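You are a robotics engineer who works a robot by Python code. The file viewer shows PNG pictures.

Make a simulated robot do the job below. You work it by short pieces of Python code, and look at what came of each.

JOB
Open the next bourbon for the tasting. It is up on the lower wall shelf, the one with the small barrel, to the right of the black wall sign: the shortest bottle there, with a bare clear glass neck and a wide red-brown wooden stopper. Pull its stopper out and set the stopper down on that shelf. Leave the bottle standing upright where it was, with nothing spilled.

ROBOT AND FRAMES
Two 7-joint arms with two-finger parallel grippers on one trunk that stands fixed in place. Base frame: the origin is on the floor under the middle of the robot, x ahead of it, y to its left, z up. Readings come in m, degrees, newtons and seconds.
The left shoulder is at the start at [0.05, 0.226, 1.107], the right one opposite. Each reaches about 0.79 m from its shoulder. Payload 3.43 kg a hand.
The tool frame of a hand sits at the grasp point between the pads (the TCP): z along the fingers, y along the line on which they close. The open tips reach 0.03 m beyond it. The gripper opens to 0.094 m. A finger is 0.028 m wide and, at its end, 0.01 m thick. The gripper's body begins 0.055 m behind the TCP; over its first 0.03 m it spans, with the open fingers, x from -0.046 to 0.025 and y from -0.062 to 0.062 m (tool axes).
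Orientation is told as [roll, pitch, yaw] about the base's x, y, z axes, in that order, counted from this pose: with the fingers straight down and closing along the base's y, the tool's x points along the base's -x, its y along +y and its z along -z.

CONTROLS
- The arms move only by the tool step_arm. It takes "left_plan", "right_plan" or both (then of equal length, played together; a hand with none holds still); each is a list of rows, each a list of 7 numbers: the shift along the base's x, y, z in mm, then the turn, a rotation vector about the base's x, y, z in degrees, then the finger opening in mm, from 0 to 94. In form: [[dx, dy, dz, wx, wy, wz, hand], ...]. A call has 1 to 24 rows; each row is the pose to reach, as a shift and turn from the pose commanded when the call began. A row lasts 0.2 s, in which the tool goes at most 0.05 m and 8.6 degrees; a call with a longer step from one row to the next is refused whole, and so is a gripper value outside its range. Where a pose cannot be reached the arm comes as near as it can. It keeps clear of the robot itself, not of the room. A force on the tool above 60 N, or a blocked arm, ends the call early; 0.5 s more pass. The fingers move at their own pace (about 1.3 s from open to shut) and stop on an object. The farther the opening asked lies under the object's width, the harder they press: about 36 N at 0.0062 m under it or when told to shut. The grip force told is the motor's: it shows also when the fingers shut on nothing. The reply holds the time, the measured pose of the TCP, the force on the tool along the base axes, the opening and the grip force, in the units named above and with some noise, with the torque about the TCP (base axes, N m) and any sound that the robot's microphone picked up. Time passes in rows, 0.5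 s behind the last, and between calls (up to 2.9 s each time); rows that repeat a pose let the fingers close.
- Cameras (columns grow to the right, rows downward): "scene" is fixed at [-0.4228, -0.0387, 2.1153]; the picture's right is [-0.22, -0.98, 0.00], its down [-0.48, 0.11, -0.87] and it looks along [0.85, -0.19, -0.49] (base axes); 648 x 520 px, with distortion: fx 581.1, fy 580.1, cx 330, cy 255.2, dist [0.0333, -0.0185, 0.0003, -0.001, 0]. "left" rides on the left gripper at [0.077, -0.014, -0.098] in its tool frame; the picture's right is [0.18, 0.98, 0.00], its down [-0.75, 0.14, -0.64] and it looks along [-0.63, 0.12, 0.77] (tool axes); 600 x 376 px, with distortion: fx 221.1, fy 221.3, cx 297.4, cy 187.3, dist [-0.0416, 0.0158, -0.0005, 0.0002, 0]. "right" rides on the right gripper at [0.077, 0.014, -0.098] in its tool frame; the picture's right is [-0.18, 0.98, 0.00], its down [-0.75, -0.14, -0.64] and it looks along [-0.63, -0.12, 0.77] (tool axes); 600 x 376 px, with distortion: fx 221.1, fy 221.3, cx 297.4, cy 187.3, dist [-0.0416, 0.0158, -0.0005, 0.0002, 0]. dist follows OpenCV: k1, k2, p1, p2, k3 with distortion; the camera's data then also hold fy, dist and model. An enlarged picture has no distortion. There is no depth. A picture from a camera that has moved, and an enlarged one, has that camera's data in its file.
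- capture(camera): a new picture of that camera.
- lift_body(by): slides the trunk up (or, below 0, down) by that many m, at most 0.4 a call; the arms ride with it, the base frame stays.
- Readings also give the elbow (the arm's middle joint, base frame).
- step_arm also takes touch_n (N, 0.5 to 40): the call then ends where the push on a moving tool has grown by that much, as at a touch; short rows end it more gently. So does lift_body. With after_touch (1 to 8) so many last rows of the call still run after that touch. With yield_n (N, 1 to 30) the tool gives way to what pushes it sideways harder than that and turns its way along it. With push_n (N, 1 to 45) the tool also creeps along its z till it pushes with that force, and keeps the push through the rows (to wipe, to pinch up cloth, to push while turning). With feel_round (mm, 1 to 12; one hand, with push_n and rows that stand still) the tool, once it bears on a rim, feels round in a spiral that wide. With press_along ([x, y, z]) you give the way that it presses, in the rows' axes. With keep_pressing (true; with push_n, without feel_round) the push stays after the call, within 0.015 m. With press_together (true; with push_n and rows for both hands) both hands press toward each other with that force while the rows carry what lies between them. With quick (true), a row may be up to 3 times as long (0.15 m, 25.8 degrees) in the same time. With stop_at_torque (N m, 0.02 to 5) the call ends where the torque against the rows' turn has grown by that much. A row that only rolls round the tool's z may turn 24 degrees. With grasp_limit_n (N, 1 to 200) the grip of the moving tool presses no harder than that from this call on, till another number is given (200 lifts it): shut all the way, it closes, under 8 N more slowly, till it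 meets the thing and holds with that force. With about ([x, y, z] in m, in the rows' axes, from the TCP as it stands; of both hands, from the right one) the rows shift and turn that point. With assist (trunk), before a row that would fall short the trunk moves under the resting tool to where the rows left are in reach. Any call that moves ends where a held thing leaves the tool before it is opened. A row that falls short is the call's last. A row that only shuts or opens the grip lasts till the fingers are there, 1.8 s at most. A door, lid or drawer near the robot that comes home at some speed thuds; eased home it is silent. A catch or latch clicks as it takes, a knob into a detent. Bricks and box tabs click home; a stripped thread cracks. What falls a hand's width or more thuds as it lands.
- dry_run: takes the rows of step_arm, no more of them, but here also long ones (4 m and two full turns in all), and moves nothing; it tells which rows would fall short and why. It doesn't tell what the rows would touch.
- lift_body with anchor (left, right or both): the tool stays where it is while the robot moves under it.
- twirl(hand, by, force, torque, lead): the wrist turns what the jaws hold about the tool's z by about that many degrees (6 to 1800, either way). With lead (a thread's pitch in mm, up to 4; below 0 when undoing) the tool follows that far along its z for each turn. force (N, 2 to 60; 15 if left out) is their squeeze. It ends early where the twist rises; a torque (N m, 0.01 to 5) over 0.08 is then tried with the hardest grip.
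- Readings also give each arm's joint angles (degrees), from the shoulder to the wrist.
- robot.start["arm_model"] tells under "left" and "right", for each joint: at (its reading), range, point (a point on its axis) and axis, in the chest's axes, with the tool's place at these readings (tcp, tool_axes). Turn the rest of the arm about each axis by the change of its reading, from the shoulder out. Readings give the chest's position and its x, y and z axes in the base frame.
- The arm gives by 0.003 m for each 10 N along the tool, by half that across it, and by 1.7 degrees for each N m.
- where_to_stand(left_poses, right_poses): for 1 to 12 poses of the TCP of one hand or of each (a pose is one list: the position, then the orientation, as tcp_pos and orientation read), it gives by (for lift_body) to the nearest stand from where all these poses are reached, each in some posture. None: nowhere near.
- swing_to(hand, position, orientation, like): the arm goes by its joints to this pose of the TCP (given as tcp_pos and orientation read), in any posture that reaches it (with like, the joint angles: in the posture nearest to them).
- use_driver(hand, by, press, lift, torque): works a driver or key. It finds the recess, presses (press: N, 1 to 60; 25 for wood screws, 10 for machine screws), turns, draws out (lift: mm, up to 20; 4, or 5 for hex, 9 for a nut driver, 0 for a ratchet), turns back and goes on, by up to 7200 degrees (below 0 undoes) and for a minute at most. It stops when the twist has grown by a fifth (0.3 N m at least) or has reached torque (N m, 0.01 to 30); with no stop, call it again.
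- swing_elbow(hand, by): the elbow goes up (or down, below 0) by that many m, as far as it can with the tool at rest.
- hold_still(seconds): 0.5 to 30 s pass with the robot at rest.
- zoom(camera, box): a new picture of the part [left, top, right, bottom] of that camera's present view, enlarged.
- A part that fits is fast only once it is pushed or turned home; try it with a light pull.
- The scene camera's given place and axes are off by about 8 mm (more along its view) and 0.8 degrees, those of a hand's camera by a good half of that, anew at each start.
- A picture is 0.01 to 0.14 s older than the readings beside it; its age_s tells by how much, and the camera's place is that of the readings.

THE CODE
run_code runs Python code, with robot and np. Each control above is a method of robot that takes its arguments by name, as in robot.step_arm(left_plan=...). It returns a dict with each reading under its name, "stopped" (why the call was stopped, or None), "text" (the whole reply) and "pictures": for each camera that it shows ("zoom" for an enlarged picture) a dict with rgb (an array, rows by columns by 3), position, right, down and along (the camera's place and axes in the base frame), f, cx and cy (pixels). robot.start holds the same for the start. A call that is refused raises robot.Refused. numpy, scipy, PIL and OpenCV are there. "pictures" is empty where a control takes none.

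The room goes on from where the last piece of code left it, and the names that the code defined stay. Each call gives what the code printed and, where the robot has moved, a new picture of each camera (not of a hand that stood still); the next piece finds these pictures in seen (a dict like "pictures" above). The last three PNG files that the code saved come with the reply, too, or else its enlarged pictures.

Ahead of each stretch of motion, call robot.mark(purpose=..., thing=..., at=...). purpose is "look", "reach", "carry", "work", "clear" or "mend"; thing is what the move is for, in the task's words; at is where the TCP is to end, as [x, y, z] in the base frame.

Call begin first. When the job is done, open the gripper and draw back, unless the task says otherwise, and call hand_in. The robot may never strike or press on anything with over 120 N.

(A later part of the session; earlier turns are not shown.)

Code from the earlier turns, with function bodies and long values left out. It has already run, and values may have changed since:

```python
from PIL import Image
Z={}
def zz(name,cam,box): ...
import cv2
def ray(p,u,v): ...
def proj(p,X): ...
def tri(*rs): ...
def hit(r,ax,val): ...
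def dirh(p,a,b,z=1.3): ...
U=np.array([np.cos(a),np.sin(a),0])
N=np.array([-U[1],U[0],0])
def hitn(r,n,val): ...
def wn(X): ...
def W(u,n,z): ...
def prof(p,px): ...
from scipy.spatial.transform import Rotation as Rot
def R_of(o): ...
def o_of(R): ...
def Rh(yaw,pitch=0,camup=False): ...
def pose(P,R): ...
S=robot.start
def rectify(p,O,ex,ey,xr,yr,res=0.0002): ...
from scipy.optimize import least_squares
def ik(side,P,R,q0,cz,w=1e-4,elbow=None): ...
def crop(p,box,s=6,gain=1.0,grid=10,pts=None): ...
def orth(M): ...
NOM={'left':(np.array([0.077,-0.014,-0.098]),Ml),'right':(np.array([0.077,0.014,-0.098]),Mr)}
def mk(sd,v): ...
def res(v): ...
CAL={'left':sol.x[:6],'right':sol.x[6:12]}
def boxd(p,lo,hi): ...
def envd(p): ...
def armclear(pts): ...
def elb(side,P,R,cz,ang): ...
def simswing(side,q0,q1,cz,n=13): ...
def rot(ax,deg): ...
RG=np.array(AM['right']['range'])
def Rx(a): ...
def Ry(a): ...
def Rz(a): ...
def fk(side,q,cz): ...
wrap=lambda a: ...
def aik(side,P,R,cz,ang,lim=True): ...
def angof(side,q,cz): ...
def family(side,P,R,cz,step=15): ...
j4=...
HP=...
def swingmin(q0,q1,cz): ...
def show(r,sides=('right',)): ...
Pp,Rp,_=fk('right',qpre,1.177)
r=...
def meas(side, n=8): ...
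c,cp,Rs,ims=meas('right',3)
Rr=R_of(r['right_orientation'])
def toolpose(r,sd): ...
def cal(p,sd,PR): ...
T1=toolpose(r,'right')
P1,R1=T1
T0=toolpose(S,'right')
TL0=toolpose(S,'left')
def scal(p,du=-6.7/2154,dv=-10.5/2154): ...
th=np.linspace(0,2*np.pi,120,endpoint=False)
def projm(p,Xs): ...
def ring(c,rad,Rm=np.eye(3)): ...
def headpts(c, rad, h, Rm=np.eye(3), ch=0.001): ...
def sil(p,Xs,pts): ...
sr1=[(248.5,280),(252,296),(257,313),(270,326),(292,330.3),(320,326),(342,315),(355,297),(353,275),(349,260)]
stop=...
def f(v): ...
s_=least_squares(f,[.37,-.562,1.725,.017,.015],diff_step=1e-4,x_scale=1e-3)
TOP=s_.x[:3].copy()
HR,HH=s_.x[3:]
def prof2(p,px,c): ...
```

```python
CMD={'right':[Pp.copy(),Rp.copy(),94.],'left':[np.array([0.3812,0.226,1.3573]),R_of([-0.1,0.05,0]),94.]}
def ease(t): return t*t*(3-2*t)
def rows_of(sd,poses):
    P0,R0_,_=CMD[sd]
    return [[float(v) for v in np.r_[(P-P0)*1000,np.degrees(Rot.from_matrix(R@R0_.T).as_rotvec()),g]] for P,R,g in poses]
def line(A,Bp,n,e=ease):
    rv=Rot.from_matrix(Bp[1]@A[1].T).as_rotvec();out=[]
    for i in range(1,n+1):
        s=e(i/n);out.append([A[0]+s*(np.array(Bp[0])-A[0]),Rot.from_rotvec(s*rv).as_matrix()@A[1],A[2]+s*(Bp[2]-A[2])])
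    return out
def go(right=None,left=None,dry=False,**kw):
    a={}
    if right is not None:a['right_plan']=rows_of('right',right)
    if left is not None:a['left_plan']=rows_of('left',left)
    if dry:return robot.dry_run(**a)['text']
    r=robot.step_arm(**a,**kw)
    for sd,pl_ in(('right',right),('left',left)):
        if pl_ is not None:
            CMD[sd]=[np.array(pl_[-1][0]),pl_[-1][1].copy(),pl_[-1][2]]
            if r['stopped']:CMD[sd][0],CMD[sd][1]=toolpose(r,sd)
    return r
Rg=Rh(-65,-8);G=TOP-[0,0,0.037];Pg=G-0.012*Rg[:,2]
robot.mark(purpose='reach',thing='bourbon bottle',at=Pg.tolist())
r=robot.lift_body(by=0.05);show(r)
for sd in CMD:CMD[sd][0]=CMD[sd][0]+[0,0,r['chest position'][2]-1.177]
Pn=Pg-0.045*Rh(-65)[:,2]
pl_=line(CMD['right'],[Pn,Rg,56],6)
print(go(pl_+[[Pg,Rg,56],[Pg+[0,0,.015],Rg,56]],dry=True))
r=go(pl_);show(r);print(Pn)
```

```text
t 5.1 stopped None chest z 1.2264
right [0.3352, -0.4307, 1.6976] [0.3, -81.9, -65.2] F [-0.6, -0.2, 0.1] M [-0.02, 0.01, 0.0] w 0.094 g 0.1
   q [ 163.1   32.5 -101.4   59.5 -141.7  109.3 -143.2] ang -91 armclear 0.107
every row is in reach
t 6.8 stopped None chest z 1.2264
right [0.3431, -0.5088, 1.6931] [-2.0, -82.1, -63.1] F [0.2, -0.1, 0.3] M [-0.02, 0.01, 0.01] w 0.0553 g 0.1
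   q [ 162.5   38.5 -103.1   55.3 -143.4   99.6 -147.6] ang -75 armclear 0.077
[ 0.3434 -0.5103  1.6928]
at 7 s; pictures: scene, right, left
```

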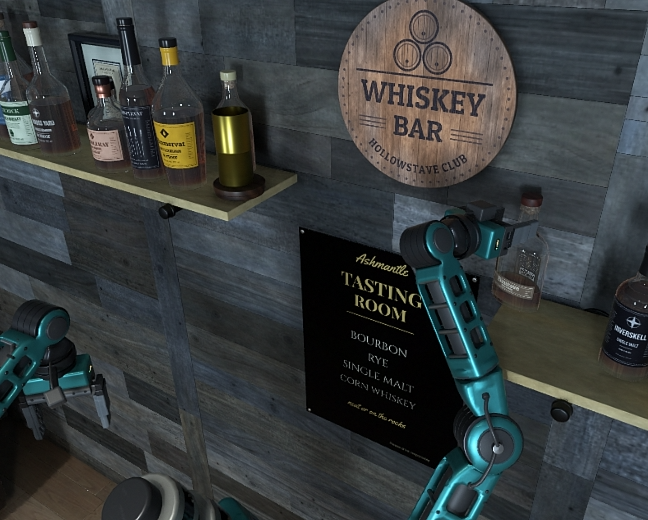

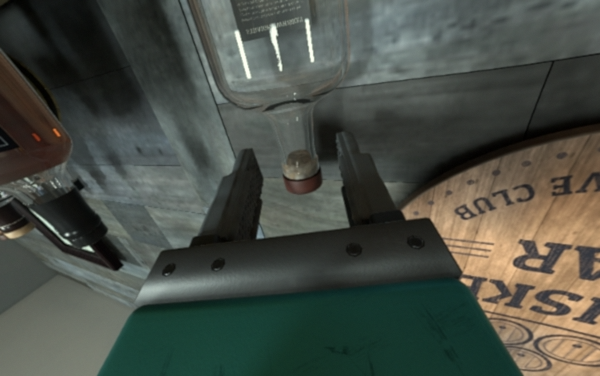

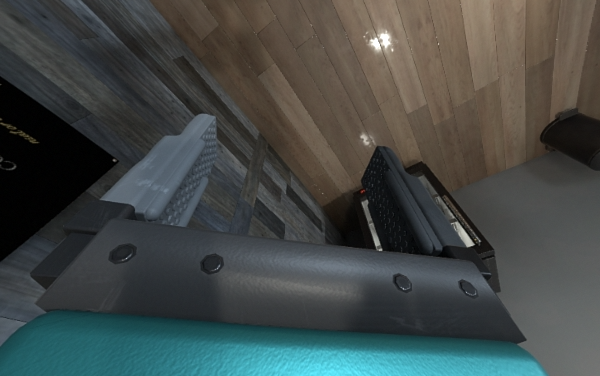

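```python
T2=toolpose(r,'right');r_2=r;print(T2[0])
zz('r4','right',[220,85,380,205]);Z['r4c']=cal(Z['r4'],'right',T2)
im=crop(Z['r4'],(220,170,400,370),4,1.8,20,projm(Z['r4c'],headpts(TOP,HR,HH)));Image.fromarray(im).save('b.png')
sb=scal(Z['b']);s2=scal(Z['s2'])
for zs in(1.515,1.52,1.525):
    print(zs,'corner',wn(hit(ray(s2,186,418),2,zs)),'back',wn(hit(ray(s2,500,165),2,zs)),[wn(hit(ray(sb,*px),2,zs))[:2].round(3) for px in[(203,420),(240,459),(290,481),(373,478)]])
zz('s5','scene',[420,180,600,470])
```

```text
[ 0.3435 -0.5089  1.6927]
r4 {'position': array([ 0.3109, -0.4055,  1.6311]), 'f': 686.7, 'cx': 291.6, 'cy': 321.2} (377, 600, 3)
1.515 corner [0.1319 0.4642 1.515 ] back [0.1895 0.6962 1.515 ] [array([0.108, 0.666]), array([0.134, 0.641]), array([0.16 , 0.635]), array([0.194, 0.658])]
1.52 corner [0.1335 0.458  1.52  ] back [0.1906 0.6881 1.52  ] [array([0.109, 0.658]), array([0.136, 0.633]), array([0.162, 0.627]), array([0.195, 0.651])]
1.525 corner [0.1351 0.4519 1.525 ] back [0.1917 0.68   1.525 ] [array([0.111, 0.65 ]), array([0.137, 0.626]), array([0.163, 0.62 ]), array([0.196, 0.643])]
s5 {'position': array([-0.4228, -0.0387,  2.1153]), 'f': 1043.5, 'cx': 53.5, 'cy': 135.1} (520, 648, 3)
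at 7 s; pictures: r4.png, b.png, s5.png
```

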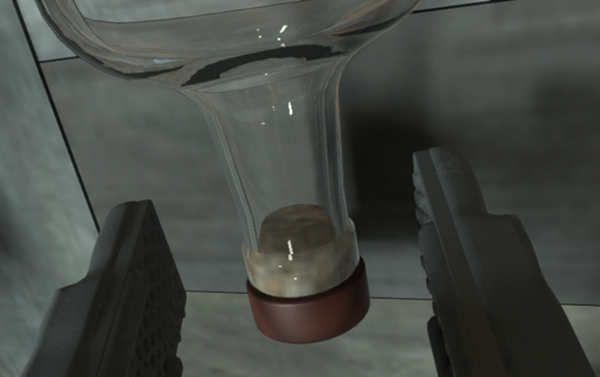

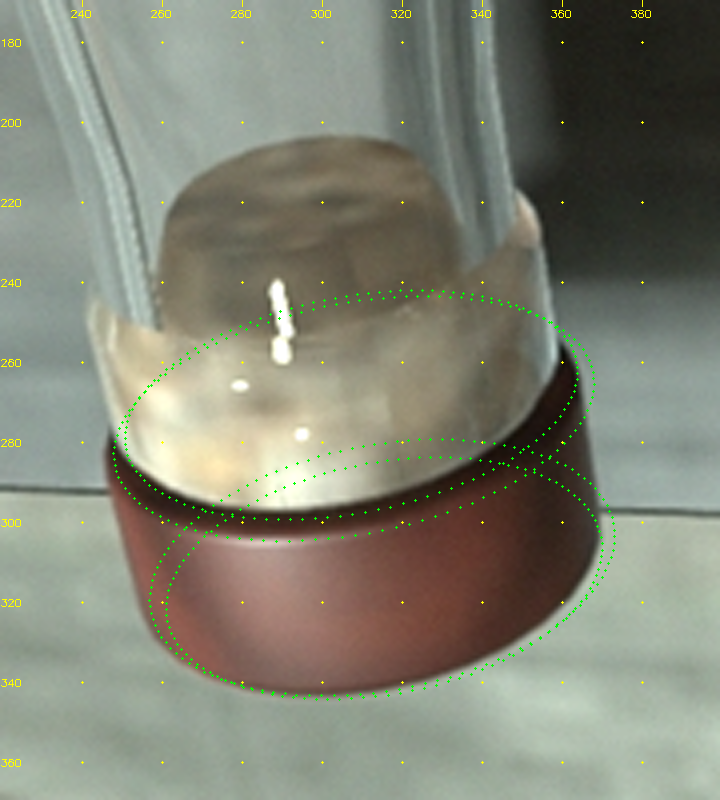

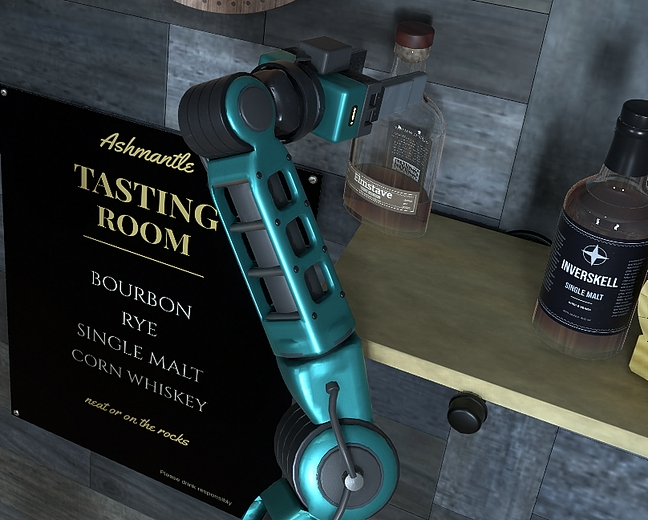

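```python
UE=0.1335;NF=0.458;NW=0.698
for pit,yaw in[(-8,-65),(-11,-65),(-13,-65),(-13,-58),(-15,-58),(-15,-52),(-12,-72)]:
  for dz in(0,0.012):
    R=Rh(yaw,pit);P=G-0.014*R[:,2]+[0,0,dz];ln=[]
    for ang in range(-90,1,10):
        s_=[q for q in aik('right',P,R,1.2264,ang,False) if q[5]>0 and q[1]<90]
        if s_:ln.append('%d:%.0f(%d,%d)'%(ang,1000*armclear(fk('right',s_[0],1.2264)[2]),s_[0][0],s_[0][4]));j4=s_[0][3];j6=s_[0][5]
    print(pit,yaw,dz,' '.join(ln),'j4 %.0f'%j4)
```

```text
-8 -65 0 -90:79(168,-126) -80:68(164,-135) -70:57(159,-144) -60:48(154,-154) -50:39(149,-163) -40:33(145,-173) -30:32(141,177) -20:37(137,167) -10:46(135,158) 0:57(133,148) j4 46
-8 -65 0.012 -90:85(166,-125) -80:75(163,-135) -70:65(159,-144) -60:57(155,-153) -50:50(151,-163) -40:45(147,-173) -30:44(144,177) -20:47(141,167) -10:53(138,158) 0:62(137,148) j4 39
-11 -65 0 -90:83(166,-124) -80:73(163,-133) -70:64(159,-143) -60:56(155,-152) -50:48(151,-162) -40:43(147,-171) -30:42(143,178) -20:45(140,168) -10:52(138,158) 0:60(136,149) j4 40
-11 -65 0.012 -90:89(164,-123) -80:82(161,-133) -70:74(158,-142) -60:68(155,-152) -50:63(152,-162) -40:60(149,-171) -30:59(147,178) -20:60(144,168) -10:64(142,158) 0:70(141,149) j4 31
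-13 -65 0 -90:86(165,-122) -80:77(162,-132) -70:69(158,-142) -60:62(155,-151) -50:56(152,-161) -40:52(148,-171) -30:51(145,178) -20:53(143,169) -10:58(141,159) 0:64(139,149) j4 35
-13 -65 0.012 -90:93(162,-122) -80:88(160,-132) -70:83(158,-141) -60:79(156,-151) -50:76(153,-161) -40:74(151,-171) -30:73(149,179) -20:74(147,169) -10:76(146,159) 0:79(145,149) j4 24
-13 -58 0 -90:93(170,-112) -80:83(166,-122) -70:74(163,-131) -60:66(159,-140) -50:58(155,-150) -40:52(151,-160) -30:47(147,-169) -20:44(144,-179) -10:46(142,170) 0:51(140,160) j4 38
-13 -58 0.012 -90:98(167,-112) -80:91(164,-121) -70:84(162,-131) -60:78(159,-140) -50:72(156,-150) -40:68(153,-160) -30:64(150,-169) -20:63(148,-179) -10:63(146,170) 0:66(144,160) j4 29
-15 -58 0 -90:95(168,-111) -80:87(165,-121) -70:79(162,-130) -60:72(159,-140) -50:66(155,-149) -40:60(152,-159) -30:56(149,-169) -20:54(147,-179) -10:55(144,170) 0:59(142,161) j4 33
-15 -58 0.012 -90:100(164,-110) -80:96(162,-120) -70:92(161,-130) -60:88(159,-140) -50:85(157,-149) -40:82(155,-159) -30:80(153,-169) -20:80(151,-179) -10:80(150,170) 0:81(149,161) j4 21
-15 -52 0 -90:100(171,-102) -80:92(169,-111) -70:83(166,-121) -60:75(162,-130) -50:68(159,-140) -40:62(155,-149) -30:57(152,-159) -20:53(148,-169) -10:51(146,-179) 0:52(144,170) j4 35
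-15 -52 0.012 -90:104(168,-101) -80:99(166,-111) -70:94(164,-120) -60:88(161,-130) -50:84(159,-140) -40:80(157,-149) -30:77(154,-159) -20:75(152,-169) -10:73(151,-179) 0:74(149,171) j4 24
-12 -72 0 -90:78(160,-133) -80:71(158,-142) -70:65(155,-152) -60:61(152,-162) -50:58(149,-172) -40:58(146,178) -30:60(143,168) -20:64(141,158) -10:70(139,148) 0:77(138,138) j4 31
-12 -72 0.012 -90:93(157,-132) -80:91(156,-142) -70:88(154,-152) -60:87(153,-162) -50:86(151,-172) -40:86(150,178) -30:86(148,168) -20:88(147,158) -10:89(146,148) 0:92(145,138) j4 18
at 7 s; pictures: none, as the robot has not moved
```

```python
TOP=TOP-0.0004*Rg[:,1]
Rg=Rh(-60,-14);G=TOP-[0,0,0.037];Pg=G-0.014*Rg[:,2]
robot.mark(purpose='reach',thing='bourbon bottle',at=Pg.tolist())
pl_=line(CMD['right'],[Pg,Rg,48],6)
r=go(pl_);show(r);print(Pg,toolpose(r,'right')[0])
if not r['stopped'] and np.linalg.norm(r['right_contact_force'])<4 and np.linalg.norm(toolpose(r,'right')[0]-Pg)<0.003:
    r=go([[Pg,Rg,0]]);show(r)
    r_3=r;T3=toolpose(r,'right')
zz('s6','scene',[470,180,580,320]);zz('r5','right',[220,110,400,250]);
```

```text
t 8.5 stopped None chest z 1.2264
right [0.361, -0.5504, 1.6948] [-0.6, -76.2, -59.3] F [-0.8, 0.1, 0.5] M [-0.02, -0.01, 0.03] w 0.0473 g 0.0
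   q [ 160.3   33.7 -100.7   35.5 -138.4   91.3 -157.2] ang -66 armclear 0.071
[ 0.3603 -0.5502  1.6946] [ 0.3606 -0.5506  1.6945]
t 9.5 stopped None chest z 1.2264
right [0.3607, -0.5508, 1.695] [0.4, -75.9, -60.5] F [0.0, -0.6, 0.0] M [0.04, 0.06, 0.01] w 0.0307 g 36.0
   q [ 160.2   33.3 -100.6   34.7 -138.3   91.3 -157.3] ang -65 armclear 0.072
s6 {'position': array([-0.4228, -0.0387,  2.1153]), 'f': 2156.5, 'cx': -397.4, 'cy': 279.1} (520, 648, 3)
r5 {'position': array([ 0.3157, -0.4458,  1.6451]), 'f': 588.3, 'cx': 265.8, 'cy': 207.9} (377, 600, 3)
at 9 s; pictures: scene, right, s6.png, r5.png
```

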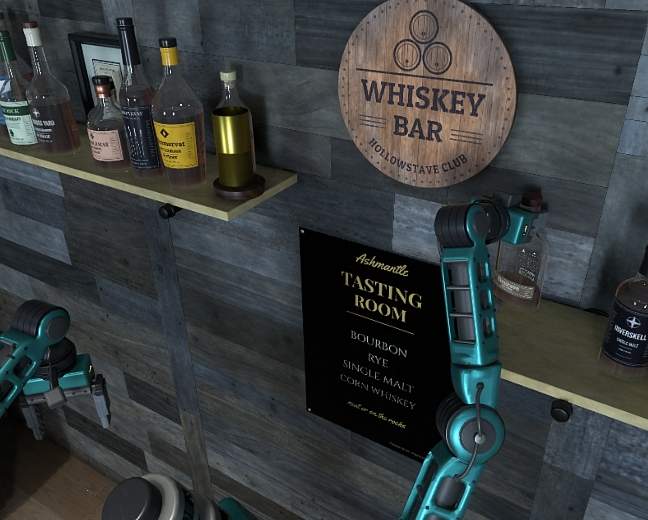

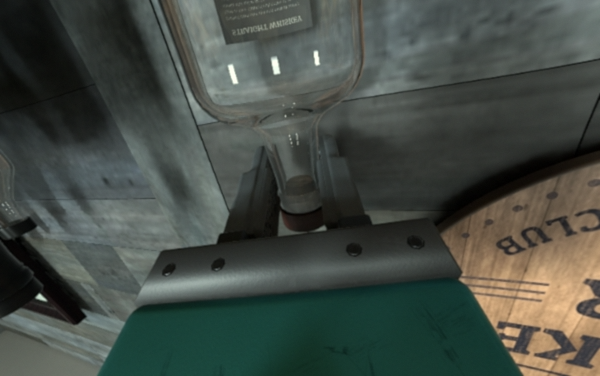

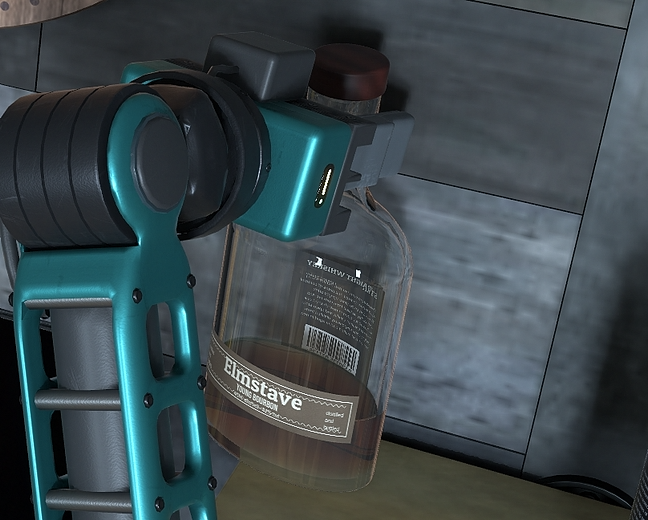

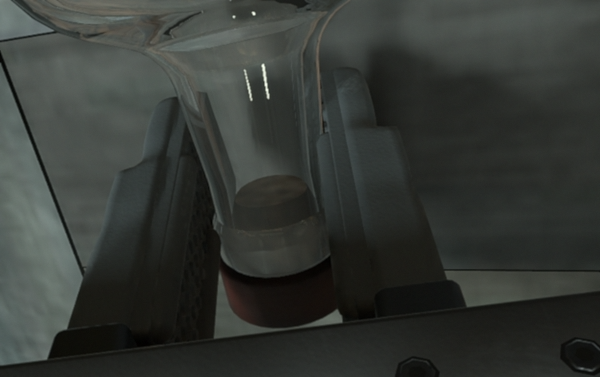

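```python
CZ=1.2264
Rgi=Rg.T;top_t=Rgi@(TOP-Pg);up_t=Rgi@[0,0,1.];print(top_t,up_t)
def margin(q):return np.min(np.r_[q-RG[:,0],RG[:,1]-q])
def best(side,P,R,cz,cond):
    b=[]
    for ang in range(-150,151,10):
        for q in aik(side,np.array(P),R,cz,ang):
            if cond(q):b.append((margin(q),ang,q.round()))
    return (max(b,key=lambda t:t[0]),len(b)) if b else None
cR=lambda q:q[5]>0 and q[1]<90 and q[4]<0 and q[6]<100
cL=lambda q:q[5]<0 and q[1]<90 and q[4]>0
for x,y in[(.42,-.03),(.42,.03),(.46,0),(.48,.05)]:
  for z_ in(1.22,1.26,1.30):
    t=np.array([x,y,z_]);bl=best('left',t+[0,0,.05],R_of([0,0,0]),CZ,cL)
    print(t,'L',bl)
    for yaw in(30,45):
        R=Rh(yaw,-14);print('     R',yaw,best('right',t-R@top_t,R,CZ,cR))
```

```text
[-0.0359 -0.      0.005 ] [-0.9703  0.     -0.2419]
[ 0.42 -0.03  1.22] L ((np.float64(23.391546946961256), 130, array([ 135.,    3., -109.,   72.,  137.,  -92.,   62.])), 7)
     R 30 None
     R 45 ((np.float64(2.8478358948066216), -90, array([  91.,   55.,  -89.,  141., -158.,   43., -106.])), 8)
[ 0.42 -0.03  1.26] L ((np.float64(17.429518391936654), 140, array([ 142.,   -1., -116.,   65.,  147.,  -95.,   55.])), 6)
     R 30 ((np.float64(0.5302683275953086), -140, array([ 150.,   27., -135.,  143., -163.,   53.,  -48.])), 12)
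     R 45 ((np.float64(3.754629403426179), -110, array([ 127.,   51., -117.,  140., -160.,   35.,  -83.])), 10)
[ 0.42 -0.03  1.3 ] L ((np.float64(12.974333551348806), 140, array([ 143.,   -3., -115.,   55.,  147., -102.,   53.])), 5)
     R 30 ((np.float64(2.8969891208183753), -150, array([ 164.,   23., -140.,  141., -160.,   41.,  -41.])), 13)
     R 45 ((np.float64(6.002267905956501), -120, array([ 145.,   46., -127.,  138., -156.,   28.,  -75.])), 12)
[0.42 0.03 1.22] L ((np.float64(25.387675987898533), 130, array([ 139.,   12., -114.,   81.,  138.,  -90.,   58.])), 7)
     R 30 ((np.float64(2.3950725731730245), -120, array([ 121.,   23., -114.,  138., -162.,   71.,  -65.])), 6)
     R 45 ((np.float64(7.215942912445598), -70, array([  68.,   36.,  -67.,  137., -156.,   61., -122.])), 8)
[0.42 0.03 1.26] L ((np.float64(19.237212813949796), 130, array([ 141.,   11., -112.,   75.,  140.,  -96.,   56.])), 6)
     R 30 ((np.float64(7.115040480098855), -150, array([ 151.,   12., -130.,  137., -157.,   55.,  -41.])), 10)
     R 45 ((np.float64(8.065163453307719), -100, array([ 107.,   39.,  -96.,  136., -154.,   50.,  -94.])), 11)
[0.42 0.03 1.3 ] L ((np.float64(15.404353474782283), 140, array([ 147.,    6., -120.,   66.,  149.,  -99.,   49.])), 6)
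     R 30 ((np.float64(9.257031349991166), -150, array([ 156.,   16., -127.,  135., -149.,   48.,  -47.])), 11)
     R 45 ((np.float64(10.18026683396846), -120, array([ 134.,   36., -114.,  134., -152.,   39.,  -77.])), 13)
[0.46 0.   1.22] L ((np.float64(21.94466674014825), 130, array([ 133.,    4., -114.,   66.,  137.,  -93.,   54.])), 7)
     R 30 ((np.float64(0.5190975598924013), -90, array([  91.,   37.,  -89.,  134., -163.,   68.,  -96.])), 4)
     R 45 ((np.float64(12.753312553592764), -70, array([  66.,   42.,  -63.,  131., -149.,   51., -129.])), 8)
[0.46 0.   1.26] L ((np.float64(17.949539030829214), 140, array([ 139.,   -0., -121.,   58.,  146.,  -96.,   47.])), 6)
     R 30 ((np.float64(9.546266449176699), -90, array([  95.,   37.,  -84.,  133., -154.,   68., -100.])), 11)
     R 45 ((np.float64(13.545275512850367), -90, array([  96.,   46.,  -86.,  130., -147.,   43., -111.])), 10)
[0.46 0.   1.3 ] L ((np.float64(10.68244376469093), 140, array([ 140.,   -4., -120.,   48.,  147., -104.,   45.])), 5)
     R 30 ((np.float64(12.774357184062524), -130, array([ 142.,   29., -122.,  131., -150.,   49.,  -67.])), 13)
     R 45 ((np.float64(15.52717499733268), -110, array([ 126.,   43., -110.,  128., -146.,   33.,  -92.])), 11)
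[0.48 0.05 1.22] L ((np.float64(22.2404161533356), 130, array([ 134.,    9., -118.,   67.,  137.,  -93.,   48.])), 7)
     R 30 ((np.float64(1.4856742544078259), -110, array([ 110.,   24., -107.,  125., -163.,   64.,  -77.])), 5)
     R 45 ((np.float64(12.093299383523373), -50, array([  54.,   23.,  -50.,  123., -152.,   61., -146.])), 9)
[0.48 0.05 1.26] L ((np.float64(17.846888101317518), 140, array([ 140.,    4., -126.,   59.,  146.,  -96.,   41.])), 6)
     R 30 ((np.float64(9.570445392707086), -110, array([ 114.,   25., -103.,  124., -154.,   62.,  -82.])), 10)
     R 45 ((np.float64(17.796581103048965), -70, array([  75.,   30.,  -65.,  122., -146.,   56., -129.])), 10)
[0.48 0.05 1.3 ] L ((np.float64(11.170489373927794), 140, array([ 140.,    1., -125.,   49.,  147., -104.,   38.])), 5)
     R 30 ((np.float64(17.807757194319294), -120, array([ 127.,   24., -108.,  122., -146.,   56.,  -78.])), 11)
     R 45 ((np.float64(23.498145758377404), -90, array([  99.,   34.,  -82.,  121., -140.,   47., -114.])), 12)
at 9 s; pictures: none, as the robot has not moved
```

```python
from scipy.interpolate import PchipInterpolator,CubicSpline
bot_w=np.array([TOP+0.046*np.cos(t)*U+0.028*np.sin(t)*N+[0,0,dz] for t in np.linspace(0,6.28,16) for dz in(-.208,-.15,-.085)])
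bot_t=(bot_w-Pg)@Rg
MEET=np.array([0.47,0.04,1.29]);m_=wn(MEET)
keys=np.array([[0,*wn(TOP),-60],[2.5,wn(TOP)[0]-.001,wn(TOP)[1]-.003,TOP[2]+.013,-60],[7.5,0.085,0.585,TOP[2]+.018,-50],[12,-0.03,0.52,1.665,-18],[18,-0.21,0.41,1.47,21],[24,*m_,42]])
from scipy.interpolate import CubicHermiteSpline
def spl(keys):
    pc=PchipInterpolator(keys[:,0],keys[:,1:]);d=pc.derivative()(keys[:,0]);d[0]=0;d[-1]=0
    return CubicHermiteSpline(keys[:,0],keys[:,1:],d)
sp=spl(keys)
def bpose(v,g=0):
    R=Rh(v[3],-14);return [W(*v[:3])-R@top_t,R,g]
carry=[bpose(sp(i)) for i in range(1,25)]
def audit(path,start,cz,bottle=True,cond=cR):
    prev=start
    for P,R,g in path:
        fe=[(ang,armclear(fk('right',q,cz)[2]),margin(q),q) for ang in range(-140,11,5) for q in aik('right',P,R,cz,ang) if cond(q)]
        s='%4.0fmm %4.1fdeg'%(1000*np.linalg.norm(P-prev[0]),np.degrees(Rot.from_matrix(R@prev[1].T).magnitude()));prev=(P,R)
        if bottle:s+=' bottle %.3f'%envd(bot_t@R.T+P).min()
        s+=' hand %.3f'%envd(HP@R.T+P).min()
        if fe:b=max(fe,key=lambda t:t[2]);s+=' ang %d..%d minclear %.3f best %d m%.0f %s'%(fe[0][0],fe[-1][0],min(t[1] for t in fe),b[0],b[2],b[3].round())
        print(s)
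audit(carry,CMD['right'],CZ)
```

```text
4mm  0.0deg bottle 0.004 hand 0.013 ang -100..-40 minclear 0.061 best -60 m12 [ 158.   32.  -94.   32. -144.   91. -160.]
   7mm  0.0deg bottle 0.011 hand 0.014 ang -105..-40 minclear 0.072 best -60 m11 [ 158.   29.  -94.   26. -144.   90. -161.]
   4mm  0.1deg bottle 0.014 hand 0.017 ang -110..-40 minclear 0.077 best -65 m10 [ 160.   28.  -99.   25. -139.   89. -161.]
  12mm  1.0deg bottle 0.016 hand 0.028 ang -110..-40 minclear 0.078 best -60 m11 [ 159.   29.  -93.   28. -144.   92. -161.]
  19mm  1.9deg bottle 0.017 hand 0.044 ang -95..-40 minclear 0.078 best -60 m11 [ 159.   30.  -91.   33. -144.   95. -160.]
  23mm  2.5deg bottle 0.018 hand 0.063 ang -90..-40 minclear 0.080 best -55 m11 [ 157.   30.  -83.   38. -148.   99. -161.]
  24mm  2.9deg bottle 0.018 hand 0.082 ang -85..-40 minclear 0.082 best -55 m12 [ 157.   30.  -80.   42. -148.  102. -160.]
  22mm  3.6deg bottle 0.021 hand 0.100 ang -85..-40 minclear 0.083 best -60 m12 [ 158.   31.  -82.   46. -142.  103. -158.]
  28mm  6.1deg bottle 0.037 hand 0.116 ang -80..-35 minclear 0.073 best -65 m10 [ 160.   34.  -86.   54. -132.  104. -154.]
  35mm  7.9deg bottle 0.064 hand 0.122 ang -80..-35 minclear 0.063 best -65 m11 [ 159.   38.  -84.   64. -125.  104. -150.]
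  38mm  8.4deg bottle 0.096 hand 0.129 ang -80..-40 minclear 0.055 best -65 m12 [ 157.   42.  -83.   73. -118.  103. -146.]
  39mm  7.6deg bottle 0.125 hand 0.122 ang -80..-40 minclear 0.053 best -65 m14 [ 154.   46.  -79.   81. -113.  101. -142.]
  41mm  7.0deg bottle 0.156 hand 0.112 ang -85..-40 minclear 0.051 best -70 m16 [ 154.   49.  -82.   89. -106.   96. -138.]
  46mm  7.2deg bottle 0.172 hand 0.106 ang -90..-40 minclear 0.051 best -70 m22 [ 147.   51.  -75.   97. -105.   93. -135.]
  49mm  7.1deg bottle 0.189 hand 0.114 ang -95..-40 minclear 0.052 best -75 m26 [ 144.   53.  -76.  104. -102.   87. -132.]
  50mm  6.7deg bottle 0.208 hand 0.139 ang -100..-35 minclear 0.056 best -75 m31 [ 134.   54.  -69.  111. -103.   84. -129.]
  49mm  6.0deg bottle 0.216 hand 0.169 ang -105..-30 minclear 0.056 best -85 m27 [ 137.   56.  -79.  117. -102.   72. -125.]
  46mm  5.1deg bottle 0.229 hand 0.204 ang -115..-25 minclear 0.054 best -95 m23 [ 142.   55.  -91.  121. -103.   61. -121.]
  49mm  4.7deg bottle 0.250 hand 0.220 ang -125..-20 minclear 0.052 best -105 m19 [ 146.   53. -102.  125. -108.   51. -113.]
  55mm  4.8deg bottle 0.282 hand 0.223 ang -135..-5 minclear 0.066 best -115 m17 [ 148.   47. -113.  127. -119.   41. -101.]
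  54mm  4.4deg bottle 0.305 hand 0.236 ang -140..-10 minclear 0.079 best -130 m16 [ 153.   36. -127.  128. -139.   31.  -77.]
  47mm  3.7deg bottle 0.324 hand 0.257 ang -140..-15 minclear 0.078 best -120 m17 [ 136.   36. -115.  127. -145.   38.  -82.]
  33mm  2.5deg bottle 0.338 hand 0.276 ang -135..-15 minclear 0.090 best -105 m19 [ 116.   36.  -99.  125. -145.   45.  -95.]
  12mm  0.9deg bottle 0.343 hand 0.283 ang -130..-15 minclear 0.099 best -90 m19 [  98.   35.  -83.  125. -144.   52. -109.]
at 9 s; pictures: none, as the robot has not moved
```

```python
keys=np.array([[0,*wn(TOP),-60],[2.2,wn(TOP)[0]-.001,wn(TOP)[1]-.003,TOP[2]+.013,-60],[6,0.07,0.59,TOP[2]+.018,-50],[11,-0.11,0.50,1.705,-13],[17,-0.29,0.385,1.54,25],[24,*m_,42]])
sp=spl(keys);carry=[bpose(sp(i)) for i in range(1,25)]
audit(carry,CMD['right'],CZ)
```

```text
5mm  0.0deg bottle 0.005 hand 0.013 ang -105..-40 minclear 0.062 best -60 m12 [ 158.   32.  -94.   31. -144.   91. -160.]
   8mm  0.0deg bottle 0.012 hand 0.015 ang -105..-40 minclear 0.075 best -60 m10 [ 159.   28.  -94.   25. -144.   89. -162.]
   9mm  0.6deg bottle 0.015 hand 0.022 ang -110..-40 minclear 0.078 best -60 m10 [ 159.   28.  -93.   26. -144.   90. -162.]
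  24mm  2.3deg bottle 0.017 hand 0.040 ang -100..-40 minclear 0.079 best -60 m12 [ 158.   29.  -90.   32. -144.   94. -160.]
  33mm  3.3deg bottle 0.018 hand 0.063 ang -95..-45 minclear 0.083 best -60 m12 [ 158.   29.  -85.   37. -145.   98. -159.]
  33mm  3.8deg bottle 0.026 hand 0.086 ang -95..-45 minclear 0.088 best -60 m13 [ 156.   28.  -80.   41. -146.  102. -158.]
  34mm  5.2deg bottle 0.052 hand 0.109 ang -95..-45 minclear 0.089 best -65 m12 [ 156.   28.  -80.   45. -140.  103. -156.]
  39mm  7.3deg bottle 0.087 hand 0.121 ang -100..-40 minclear 0.088 best -70 m12 [ 156.   29.  -81.   50. -133.  103. -153.]
  42mm  8.4deg bottle 0.127 hand 0.131 ang -100..-40 minclear 0.085 best -75 m14 [ 156.   30.  -81.   55. -124.  101. -150.]
  43mm  8.5deg bottle 0.144 hand 0.141 ang -105..-35 minclear 0.082 best -75 m15 [ 153.   30.  -76.   60. -121.  100. -148.]
  40mm  7.6deg bottle 0.160 hand 0.154 ang -110..-30 minclear 0.079 best -80 m18 [ 152.   31.  -78.   64. -113.   96. -145.]
  41mm  7.1deg bottle 0.171 hand 0.149 ang -110..-30 minclear 0.077 best -80 m21 [ 148.   31.  -73.   69. -111.   94. -143.]
  46mm  7.3deg bottle 0.138 hand 0.121 ang -115..-30 minclear 0.074 best -85 m24 [ 146.   33.  -75.   76. -106.   89. -140.]
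  48mm  7.1deg bottle 0.113 hand 0.104 ang -120..-25 minclear 0.073 best -85 m29 [ 141.   33.  -72.   82. -105.   85. -137.]
  48mm  6.6deg bottle 0.104 hand 0.104 ang -125..-20 minclear 0.073 best -85 m34 [ 135.   34.  -69.   88. -105.   81. -135.]
  45mm  5.6deg bottle 0.115 hand 0.103 ang -130..-15 minclear 0.075 best -85 m38 [ 130.   34.  -68.   94. -107.   77. -133.]
  40mm  4.3deg bottle 0.138 hand 0.106 ang -135..-10 minclear 0.077 best -85 m41 [ 125.   34.  -67.   99. -108.   73. -131.]
  41mm  3.6deg bottle 0.171 hand 0.130 ang -140..-10 minclear 0.078 best -95 m39 [ 129.   37.  -78.  105. -107.   63. -125.]
  48mm  3.4deg bottle 0.216 hand 0.149 ang -140..-10 minclear 0.078 best -105 m33 [ 134.   38.  -91.  111. -109.   51. -117.]
  51mm  3.2deg bottle 0.264 hand 0.179 ang -140..-10 minclear 0.077 best -115 m27 [ 139.   37. -104.  117. -118.   41. -105.]
  48mm  2.7deg bottle 0.311 hand 0.215 ang -140..-10 minclear 0.077 best -125 m23 [ 143.   33. -116.  121. -133.   33.  -87.]
  41mm  2.2deg bottle 0.333 hand 0.249 ang -140..-15 minclear 0.084 best -115 m21 [ 129.   35. -107.  123. -141.   40.  -89.]
  28mm  1.4deg bottle 0.340 hand 0.274 ang -135..-15 minclear 0.093 best -100 m20 [ 110.   36.  -93.  124. -144.   47. -101.]
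  10mm  0.5deg bottle 0.343 hand 0.283 ang -130..-15 minclear 0.099 best -90 m19 [  98.   35.  -83.  125. -144.   52. -109.]
at 9 s; pictures: none, as the robot has not moved
```

```python
up=scal(Z['up']);Bk=hitn(ray(up,507,338),N,0.688);print('upper shelf',wn(Bk),wn(hit(ray(up,317,443),2,Bk[2])))
keys[4,0]=16.75;keys[3,0]=10.8
sp=spl(keys);carry=[bpose(sp(i)) for i in range(1,25)]
def steps(path,start):
    pp=[start]+path
    return max(np.linalg.norm(a[0]-b[0]) for a,b in zip(pp,pp[1:])),max(np.degrees(Rot.from_matrix(a[1]@b[1].T).magnitude()) for a,b in zip(pp,pp[1:]))
st=steps(carry,CMD['right']);print(st);d=go(carry,dry=True);print(d)
if st[0]<.05 and st[1]<8.6 and 'every row' in d and wn(Bk)[0]<-0.34:
    robot.mark(purpose='carry',thing='bourbon bottle',at=carry[-1][0].tolist())
    r=go(carry);show(r,('right','left'));print(r['text'][-300:])
```

```text
upper shelf [-0.3439  0.688   1.6542] [-0.3462  0.4614  1.6542]
(np.float64(0.04895149497703187), np.float64(8.858098108651248))
every row is in reach
at 9 s; pictures: scene
```

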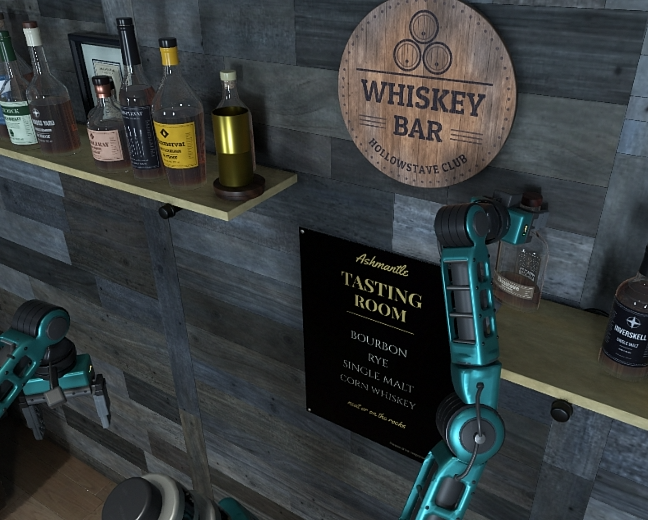

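```python
keys[3,4]=-15;keys[2,4]=-49.5
sp=spl(keys);carry=[bpose(sp(i)) for i in range(1,25)]
st=steps(carry,CMD['right']);print(st);d=go(carry,dry=True);print(d)
if st[0]<.05 and st[1]<8.6 and 'every row' in d:
    robot.mark(purpose='carry',thing='bourbon bottle',at=carry[-1][0].tolist())
    r=go(carry);show(r,('right','left'));print(r['text'][-300:])
```

```text
(np.float64(0.048951892331363496), np.float64(8.167425230222202))
every row is in reach
t 14.8 stopped None chest z 1.2264
right [0.4605, 0.0298, 1.2563] [-0.7, -75.7, 42.6] F [0.6, 0.2, -6.8] M [-0.05, 0.07, -0.04] w 0.0306 g 35.8
   q [  98.3   35.2  -82.6  124.6 -144.1   52.3 -109.7] ang -90 armclear 0.210
left [0.3818, 0.2265, 1.4067] [-0.1, 0.1, 0.0] F [0.5, 1.1, 0.7] M [0.03, 0.03, 0.0] w 0.0941 g 0.1
   q [ 154.2   34.  -117.3   75.6  137.1 -115.2   39.6] ang 112 armclear 0.341
, -82.6, 124.6, -144.1, 52.3, -109.7]
right_elbow: [0.3071, -0.3852, 1.2653]
right joints allow a turn about the tool's z of: [350.0, -110.0]
trunk travel left (down, up): [-0.255, 0.012]
chest position: [-0.0005, 0.0002, 1.2264]
chest axes: [[1.0, 0.0, -0.0005], [0.0, 1.0, 0.0], [0.0005, 0.0, 1.0]]
at 15 s; pictures: scene, right
```

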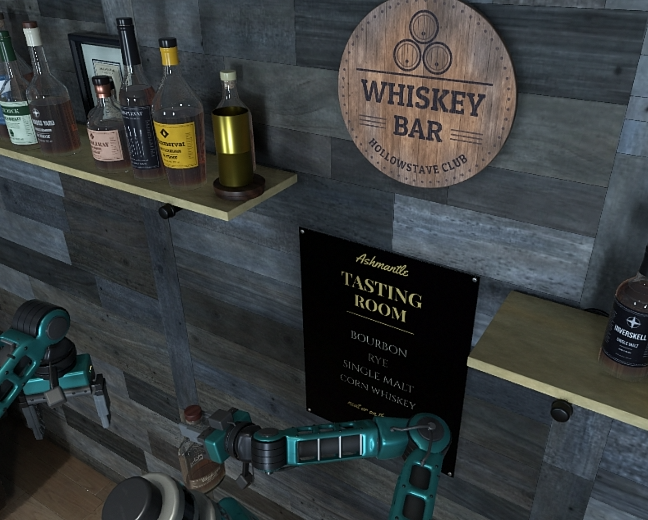

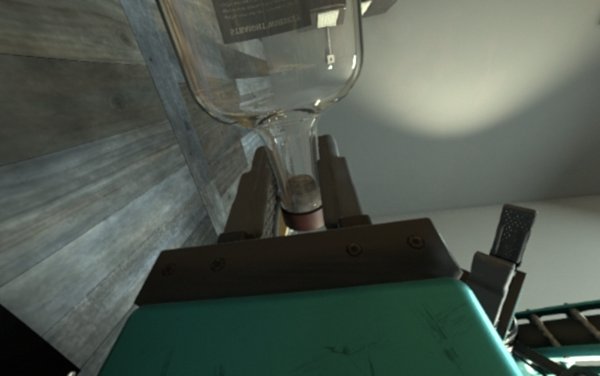

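```python
r_4=r;T4=toolpose(r,'right');top4=T4[0]+T4[1]@top_t;print(top4,T4[1]@up_t)
RLg=R_of([0,0,42]);PLg=top4+[0,0,0.018]
robot.mark(purpose='reach',thing='stopper',at=PLg.tolist())
print(CMD['left'][0],toolpose(r,'left')[0])
pl_=line(CMD['left'],[top4+[0,0,0.05],RLg,56],9)
z0=CMD['left'][0][2];z1=pl_[-1][0][2]
for i,p_ in enumerate(pl_):p_[0][2]=z0+(z1-z0)*ease(((i+1)/9)**1.6)
print(steps(pl_,CMD['left']));d=go(left=pl_,dry=True);print(d)
if 'every row' in d:
    r=go(left=pl_);show(r,('right','left'))
    zz('l1','left',[210,70,390,200]);zz('r6','right',[220,110,400,250]);zz('s7','scene',[140,360,260,500])
```

```text
[0.4707 0.0394 1.2892] [0.0021 0.0054 1.    ]
[0.3812 0.226  1.4067] [0.3816 0.2263 1.4066]
(np.float64(0.03590692133474721), np.float64(6.97120975681469))
every row is in reach
t 17.2 stopped None chest z 1.2272
right [0.4621, 0.0293, 1.2545] [0.7, -76.0, 41.4] F [0.1, 0.8, -6.2] M [-0.05, 0.05, -0.03] w 0.0306 g 35.8
   q [  97.8   35.2  -82.5  124.5 -144.8   52.  -109.3] ang -90 armclear 0.210
left [0.4688, 0.0408, 1.34] [0.1, 0.1, 41.9] F [-0.1, -0.3, 0.7] M [0.02, 0.01, -0.02] w 0.0571 g 0.0
   q [ 138.8    3.8 -117.9   54.4  141.7 -102.9   86.1] ang 133 armclear 0.156
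l1 {'position': array([ 0.4218, -0.022 ,  1.4388]), 'f': 631.7, 'cx': 292.4, 'cy': 339.9} (377, 600, 3)
r6 {'position': array([ 0.3676, -0.0339,  1.2049]), 'f': 588.3, 'cx': 265.8, 'cy': 207.9} (377, 600, 3)
s7 {'position': array([-0.4228, -0.0387,  2.1153]), 'f': 2169.2, 'cx': 806.3, 'cy': -390.1} (520, 648, 3)
at 17 s; pictures: scene, left, l1.png, r6.png, s7.png
```

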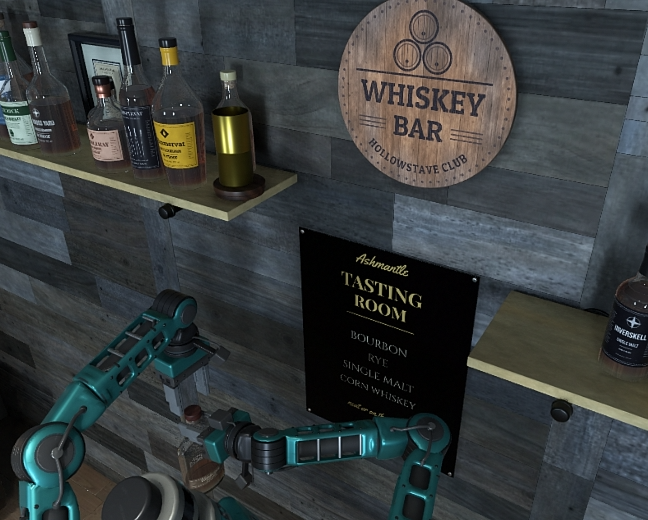

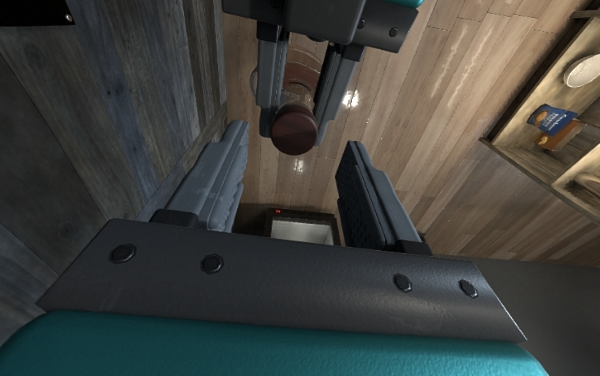

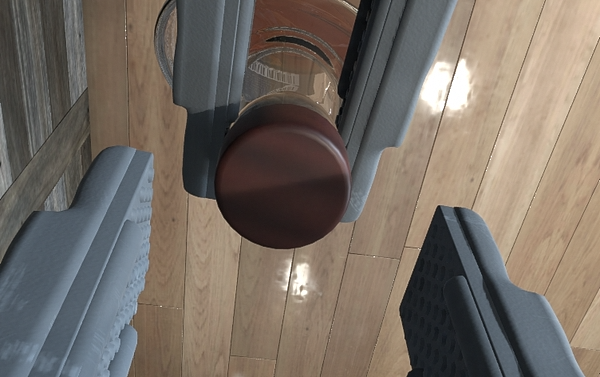

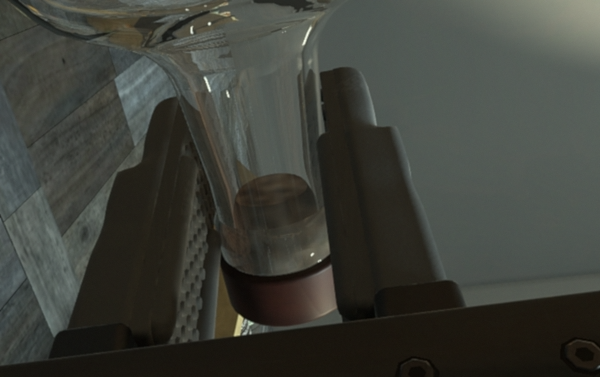

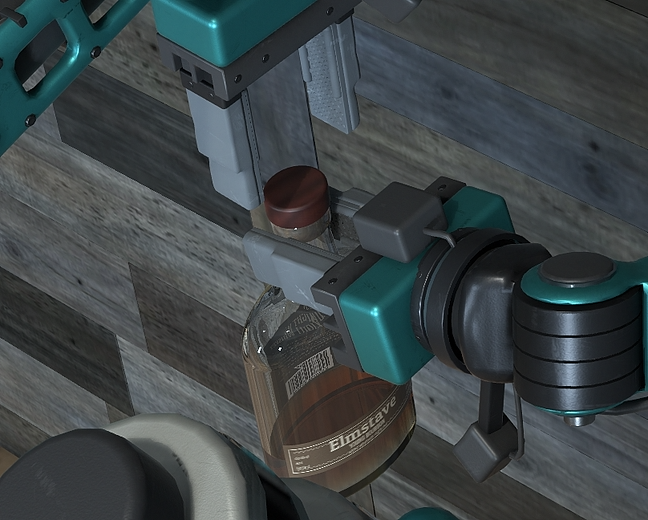

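```python
r_5=r;TR=toolpose(r,'right');TL=toolpose(r,'left');print(TR[0],CMD['right'][0],TL[0],CMD['left'][0])
top5=TR[0]+TR[1]@top_t;print(top5)
l1=cal(Z['l1'],'left',TL);r6=cal(Z['r6'],'right',TR);r5=cal(Z['r5'],'right',T3)
def fingerpts(T,w): return np.array([[x,y,z] for x in(-.014,.014) for y in(-w/2,w/2) for z in(.03,.025,.02,.01,0)])@T[1].T+T[0]
Image.fromarray(crop(Z['l1'],(130,70,460,320),3,1.6,20,projm(l1,np.vstack([headpts(top5,HR,HH)[::2],fingerpts(TL,.056),fingerpts(TR,.0306)])))).save('a.png')
Image.fromarray(np.hstack([crop(Z['r5'],(200,160,360,340),3,2.5,20,projm(r5,headpts(T3[0]+T3[1]@top_t,HR,HH)[::2])),crop(Z['r6'],(200,160,360,340),3,2.5,20,projm(r6,headpts(top5,HR,HH)[::2]))])).save('b.png')
Image.fromarray(crop(Z['s7'],(220,90,400,290),4,1.5,20,projm(scal(Z['s7']),np.vstack([headpts(top5,HR,HH)[::3],fingerpts(TL,.056),fingerpts(TR,.0306)])))).save('c.png')
```

```text
[0.4618 0.0301 1.2548] [0.4599 0.0309 1.2564] [0.469  0.0404 1.3404] [0.4707 0.0394 1.3392]
[0.472  0.0391 1.2884]
at 17 s; pictures: a.png, b.png, c.png
```

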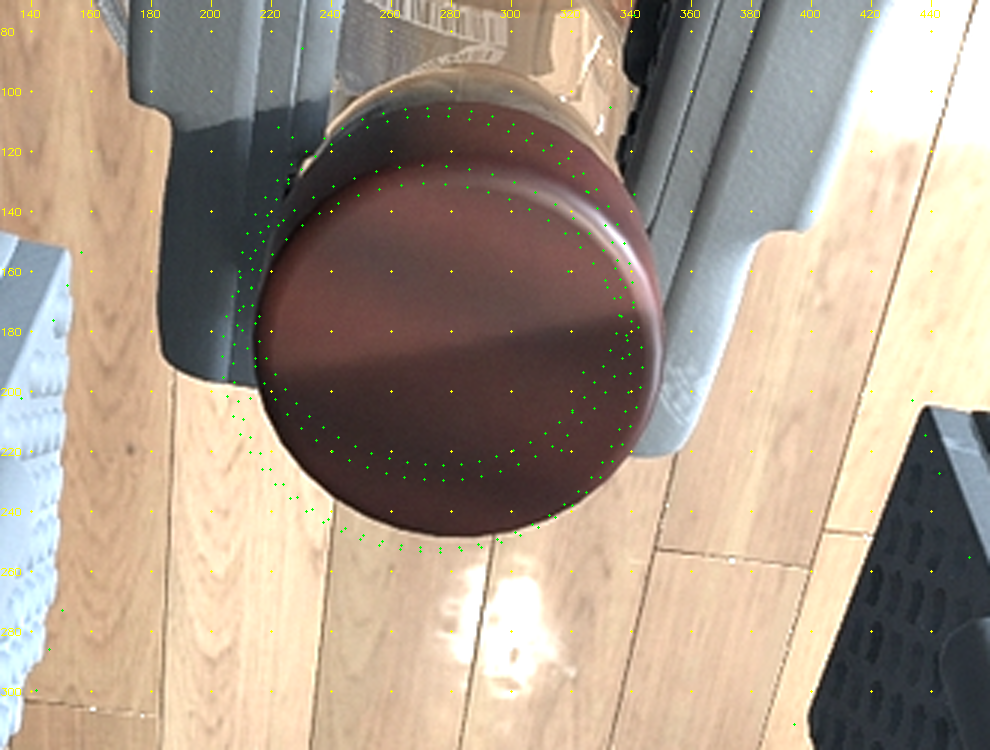

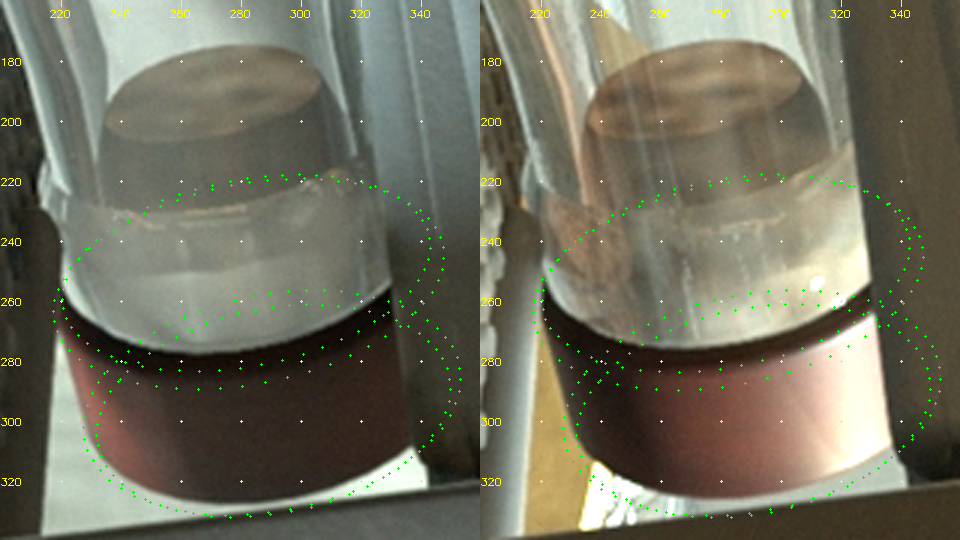

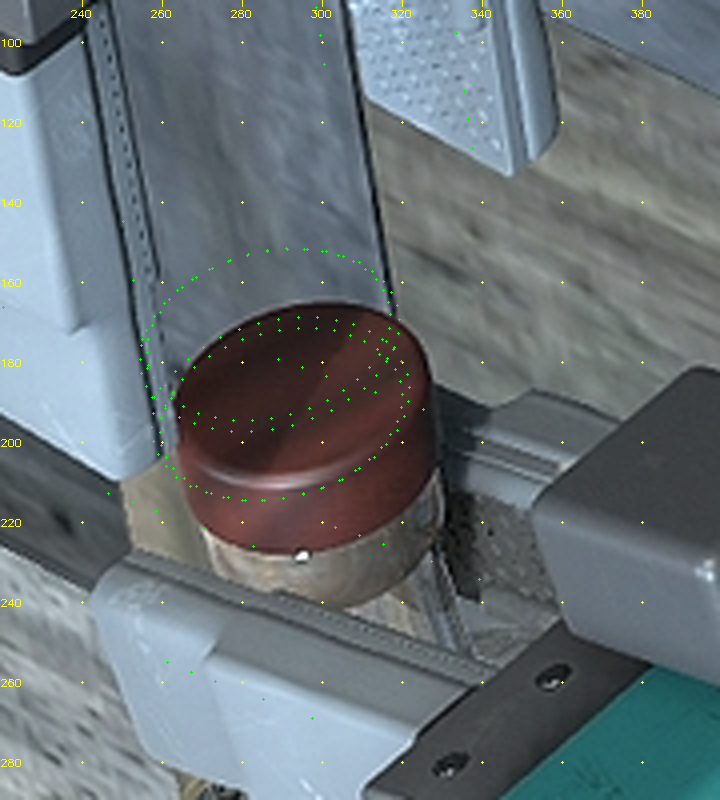

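```python
sl=[(214,180),(219,208),(240,236),(282,248.5),(320,239),(341,219),(351,183),(346,155),(330,123),(305,107),(280,103),(250,110),(228,134)]
sr=[(221,268),(225,290),(231,308),(250,322),(275,326),(300,324),(320,318),(335,310)]
def f(v):return np.r_[np.array(sil(l1,headpts(v[:3],v[3],v[4]),sl))/631*.16,np.array(sil(r6,headpts(v[:3],v[3],v[4]),sr))/588*.155,(v[3]-.0168)*.5,(v[4]-.0145)*.3]*1000
s_=least_squares(f,[*top5,.017,.015],diff_step=1e-4,x_scale=1e-3);print(s_.x,s_.fun.round(2))
print('in left tool',TL[1].T@(s_.x[:3]-TL[0]),'in right tool',TR[1].T@(s_.x[:3]-TR[0]),top_t)
def f(v):return np.array(sil(l1,headpts(v[:3],.0168,.0145),sl))/631*.16*1000
s2_=least_squares(f,top5,diff_step=1e-4,x_scale=1e-3);print(s2_.x,s2_.fun.round(2),TL[1].T@(s2_.x[:3]-TL[0]))
```

```text
[0.4704 0.0399 1.2863 0.017  0.0126] [ 0.78  0.63 -0.03 -0.01 -0.28 -0.25 -0.09  0.16 -0.05 -0.02  0.07  0.04
  0.96 -0.49 -0.91 -0.79 -0.51 -0.02  0.17  0.29  0.38  0.09 -0.57]
in left tool [-0.0008 -0.0014  0.054 ] in right tool [-0.0337  0.0016  0.0049] [-0.0359 -0.      0.005 ]
[0.4707 0.0408 1.2853] [-0.    0.11 -0.22  0.09 -0.05 -0.02 -0.05  0.16  0.03  0.01 -0.03 -0.3
  0.31] [-0.0016 -0.0008  0.055 ]
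at 17 s; pictures: none, as the robot has not moved
```

```python
PLg=CMD['left'][0]+TL[1]@[-0.0010,-0.0006,0.0352]
robot.mark(purpose='reach',thing='stopper',at=PLg.tolist())
r=go(left=line(CMD['left'],[PLg,RLg,46],4));show(r,('right','left'))
TR=toolpose(r,'right');TL=toolpose(r,'left');print(PLg,TL[0])
zz('l2','left',[210,70,390,200]);zz('s8','scene',[160,380,230,450])
l2=cal(Z['l2'],'left',TL)
Image.fromarray(crop(Z['l2'],(150,100,450,370),3,1.6,20,projm(l2,np.vstack([headpts(TL[0]+TL[1]@[0,0,.0185],HR,HH)[::2],fingerpts(TL,r['left_grip_width'])])))).save('a.png')
```

```text
t 18.6 stopped None chest z 1.2272
right [0.4621, 0.0292, 1.2548] [0.5, -76.0, 41.5] F [0.0, -0.3, -5.8] M [-0.04, 0.05, 0.0] w 0.0306 g 35.8
   q [  97.8   35.2  -82.5  124.5 -144.8   52.1 -109.4] ang -90 armclear 0.210
left [0.4724, 0.0394, 1.303] [0.1, 0.2, 41.9] F [-0.1, 0.2, 0.4] M [-0.01, 0.0, -0.01] w 0.045 g 0.2
   q [ 136.8    6.3 -118.    61.8  139.8  -97.2   88.7] ang 132 armclear 0.169
[0.4718 0.0397 1.304 ] [0.4726 0.0396 1.3031]
l2 {'position': array([ 0.4266, -0.022 ,  1.4023]), 'f': 631.7, 'cx': 292.4, 'cy': 339.9} (377, 600, 3)
s8 {'position': array([-0.4228, -0.0387,  2.1153]), 'f': 4325.7, 'cx': 1323.6, 'cy': -926.0} (520, 648, 3)
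at 19 s; pictures: scene, left, l2.png, s8.png, a.png
```

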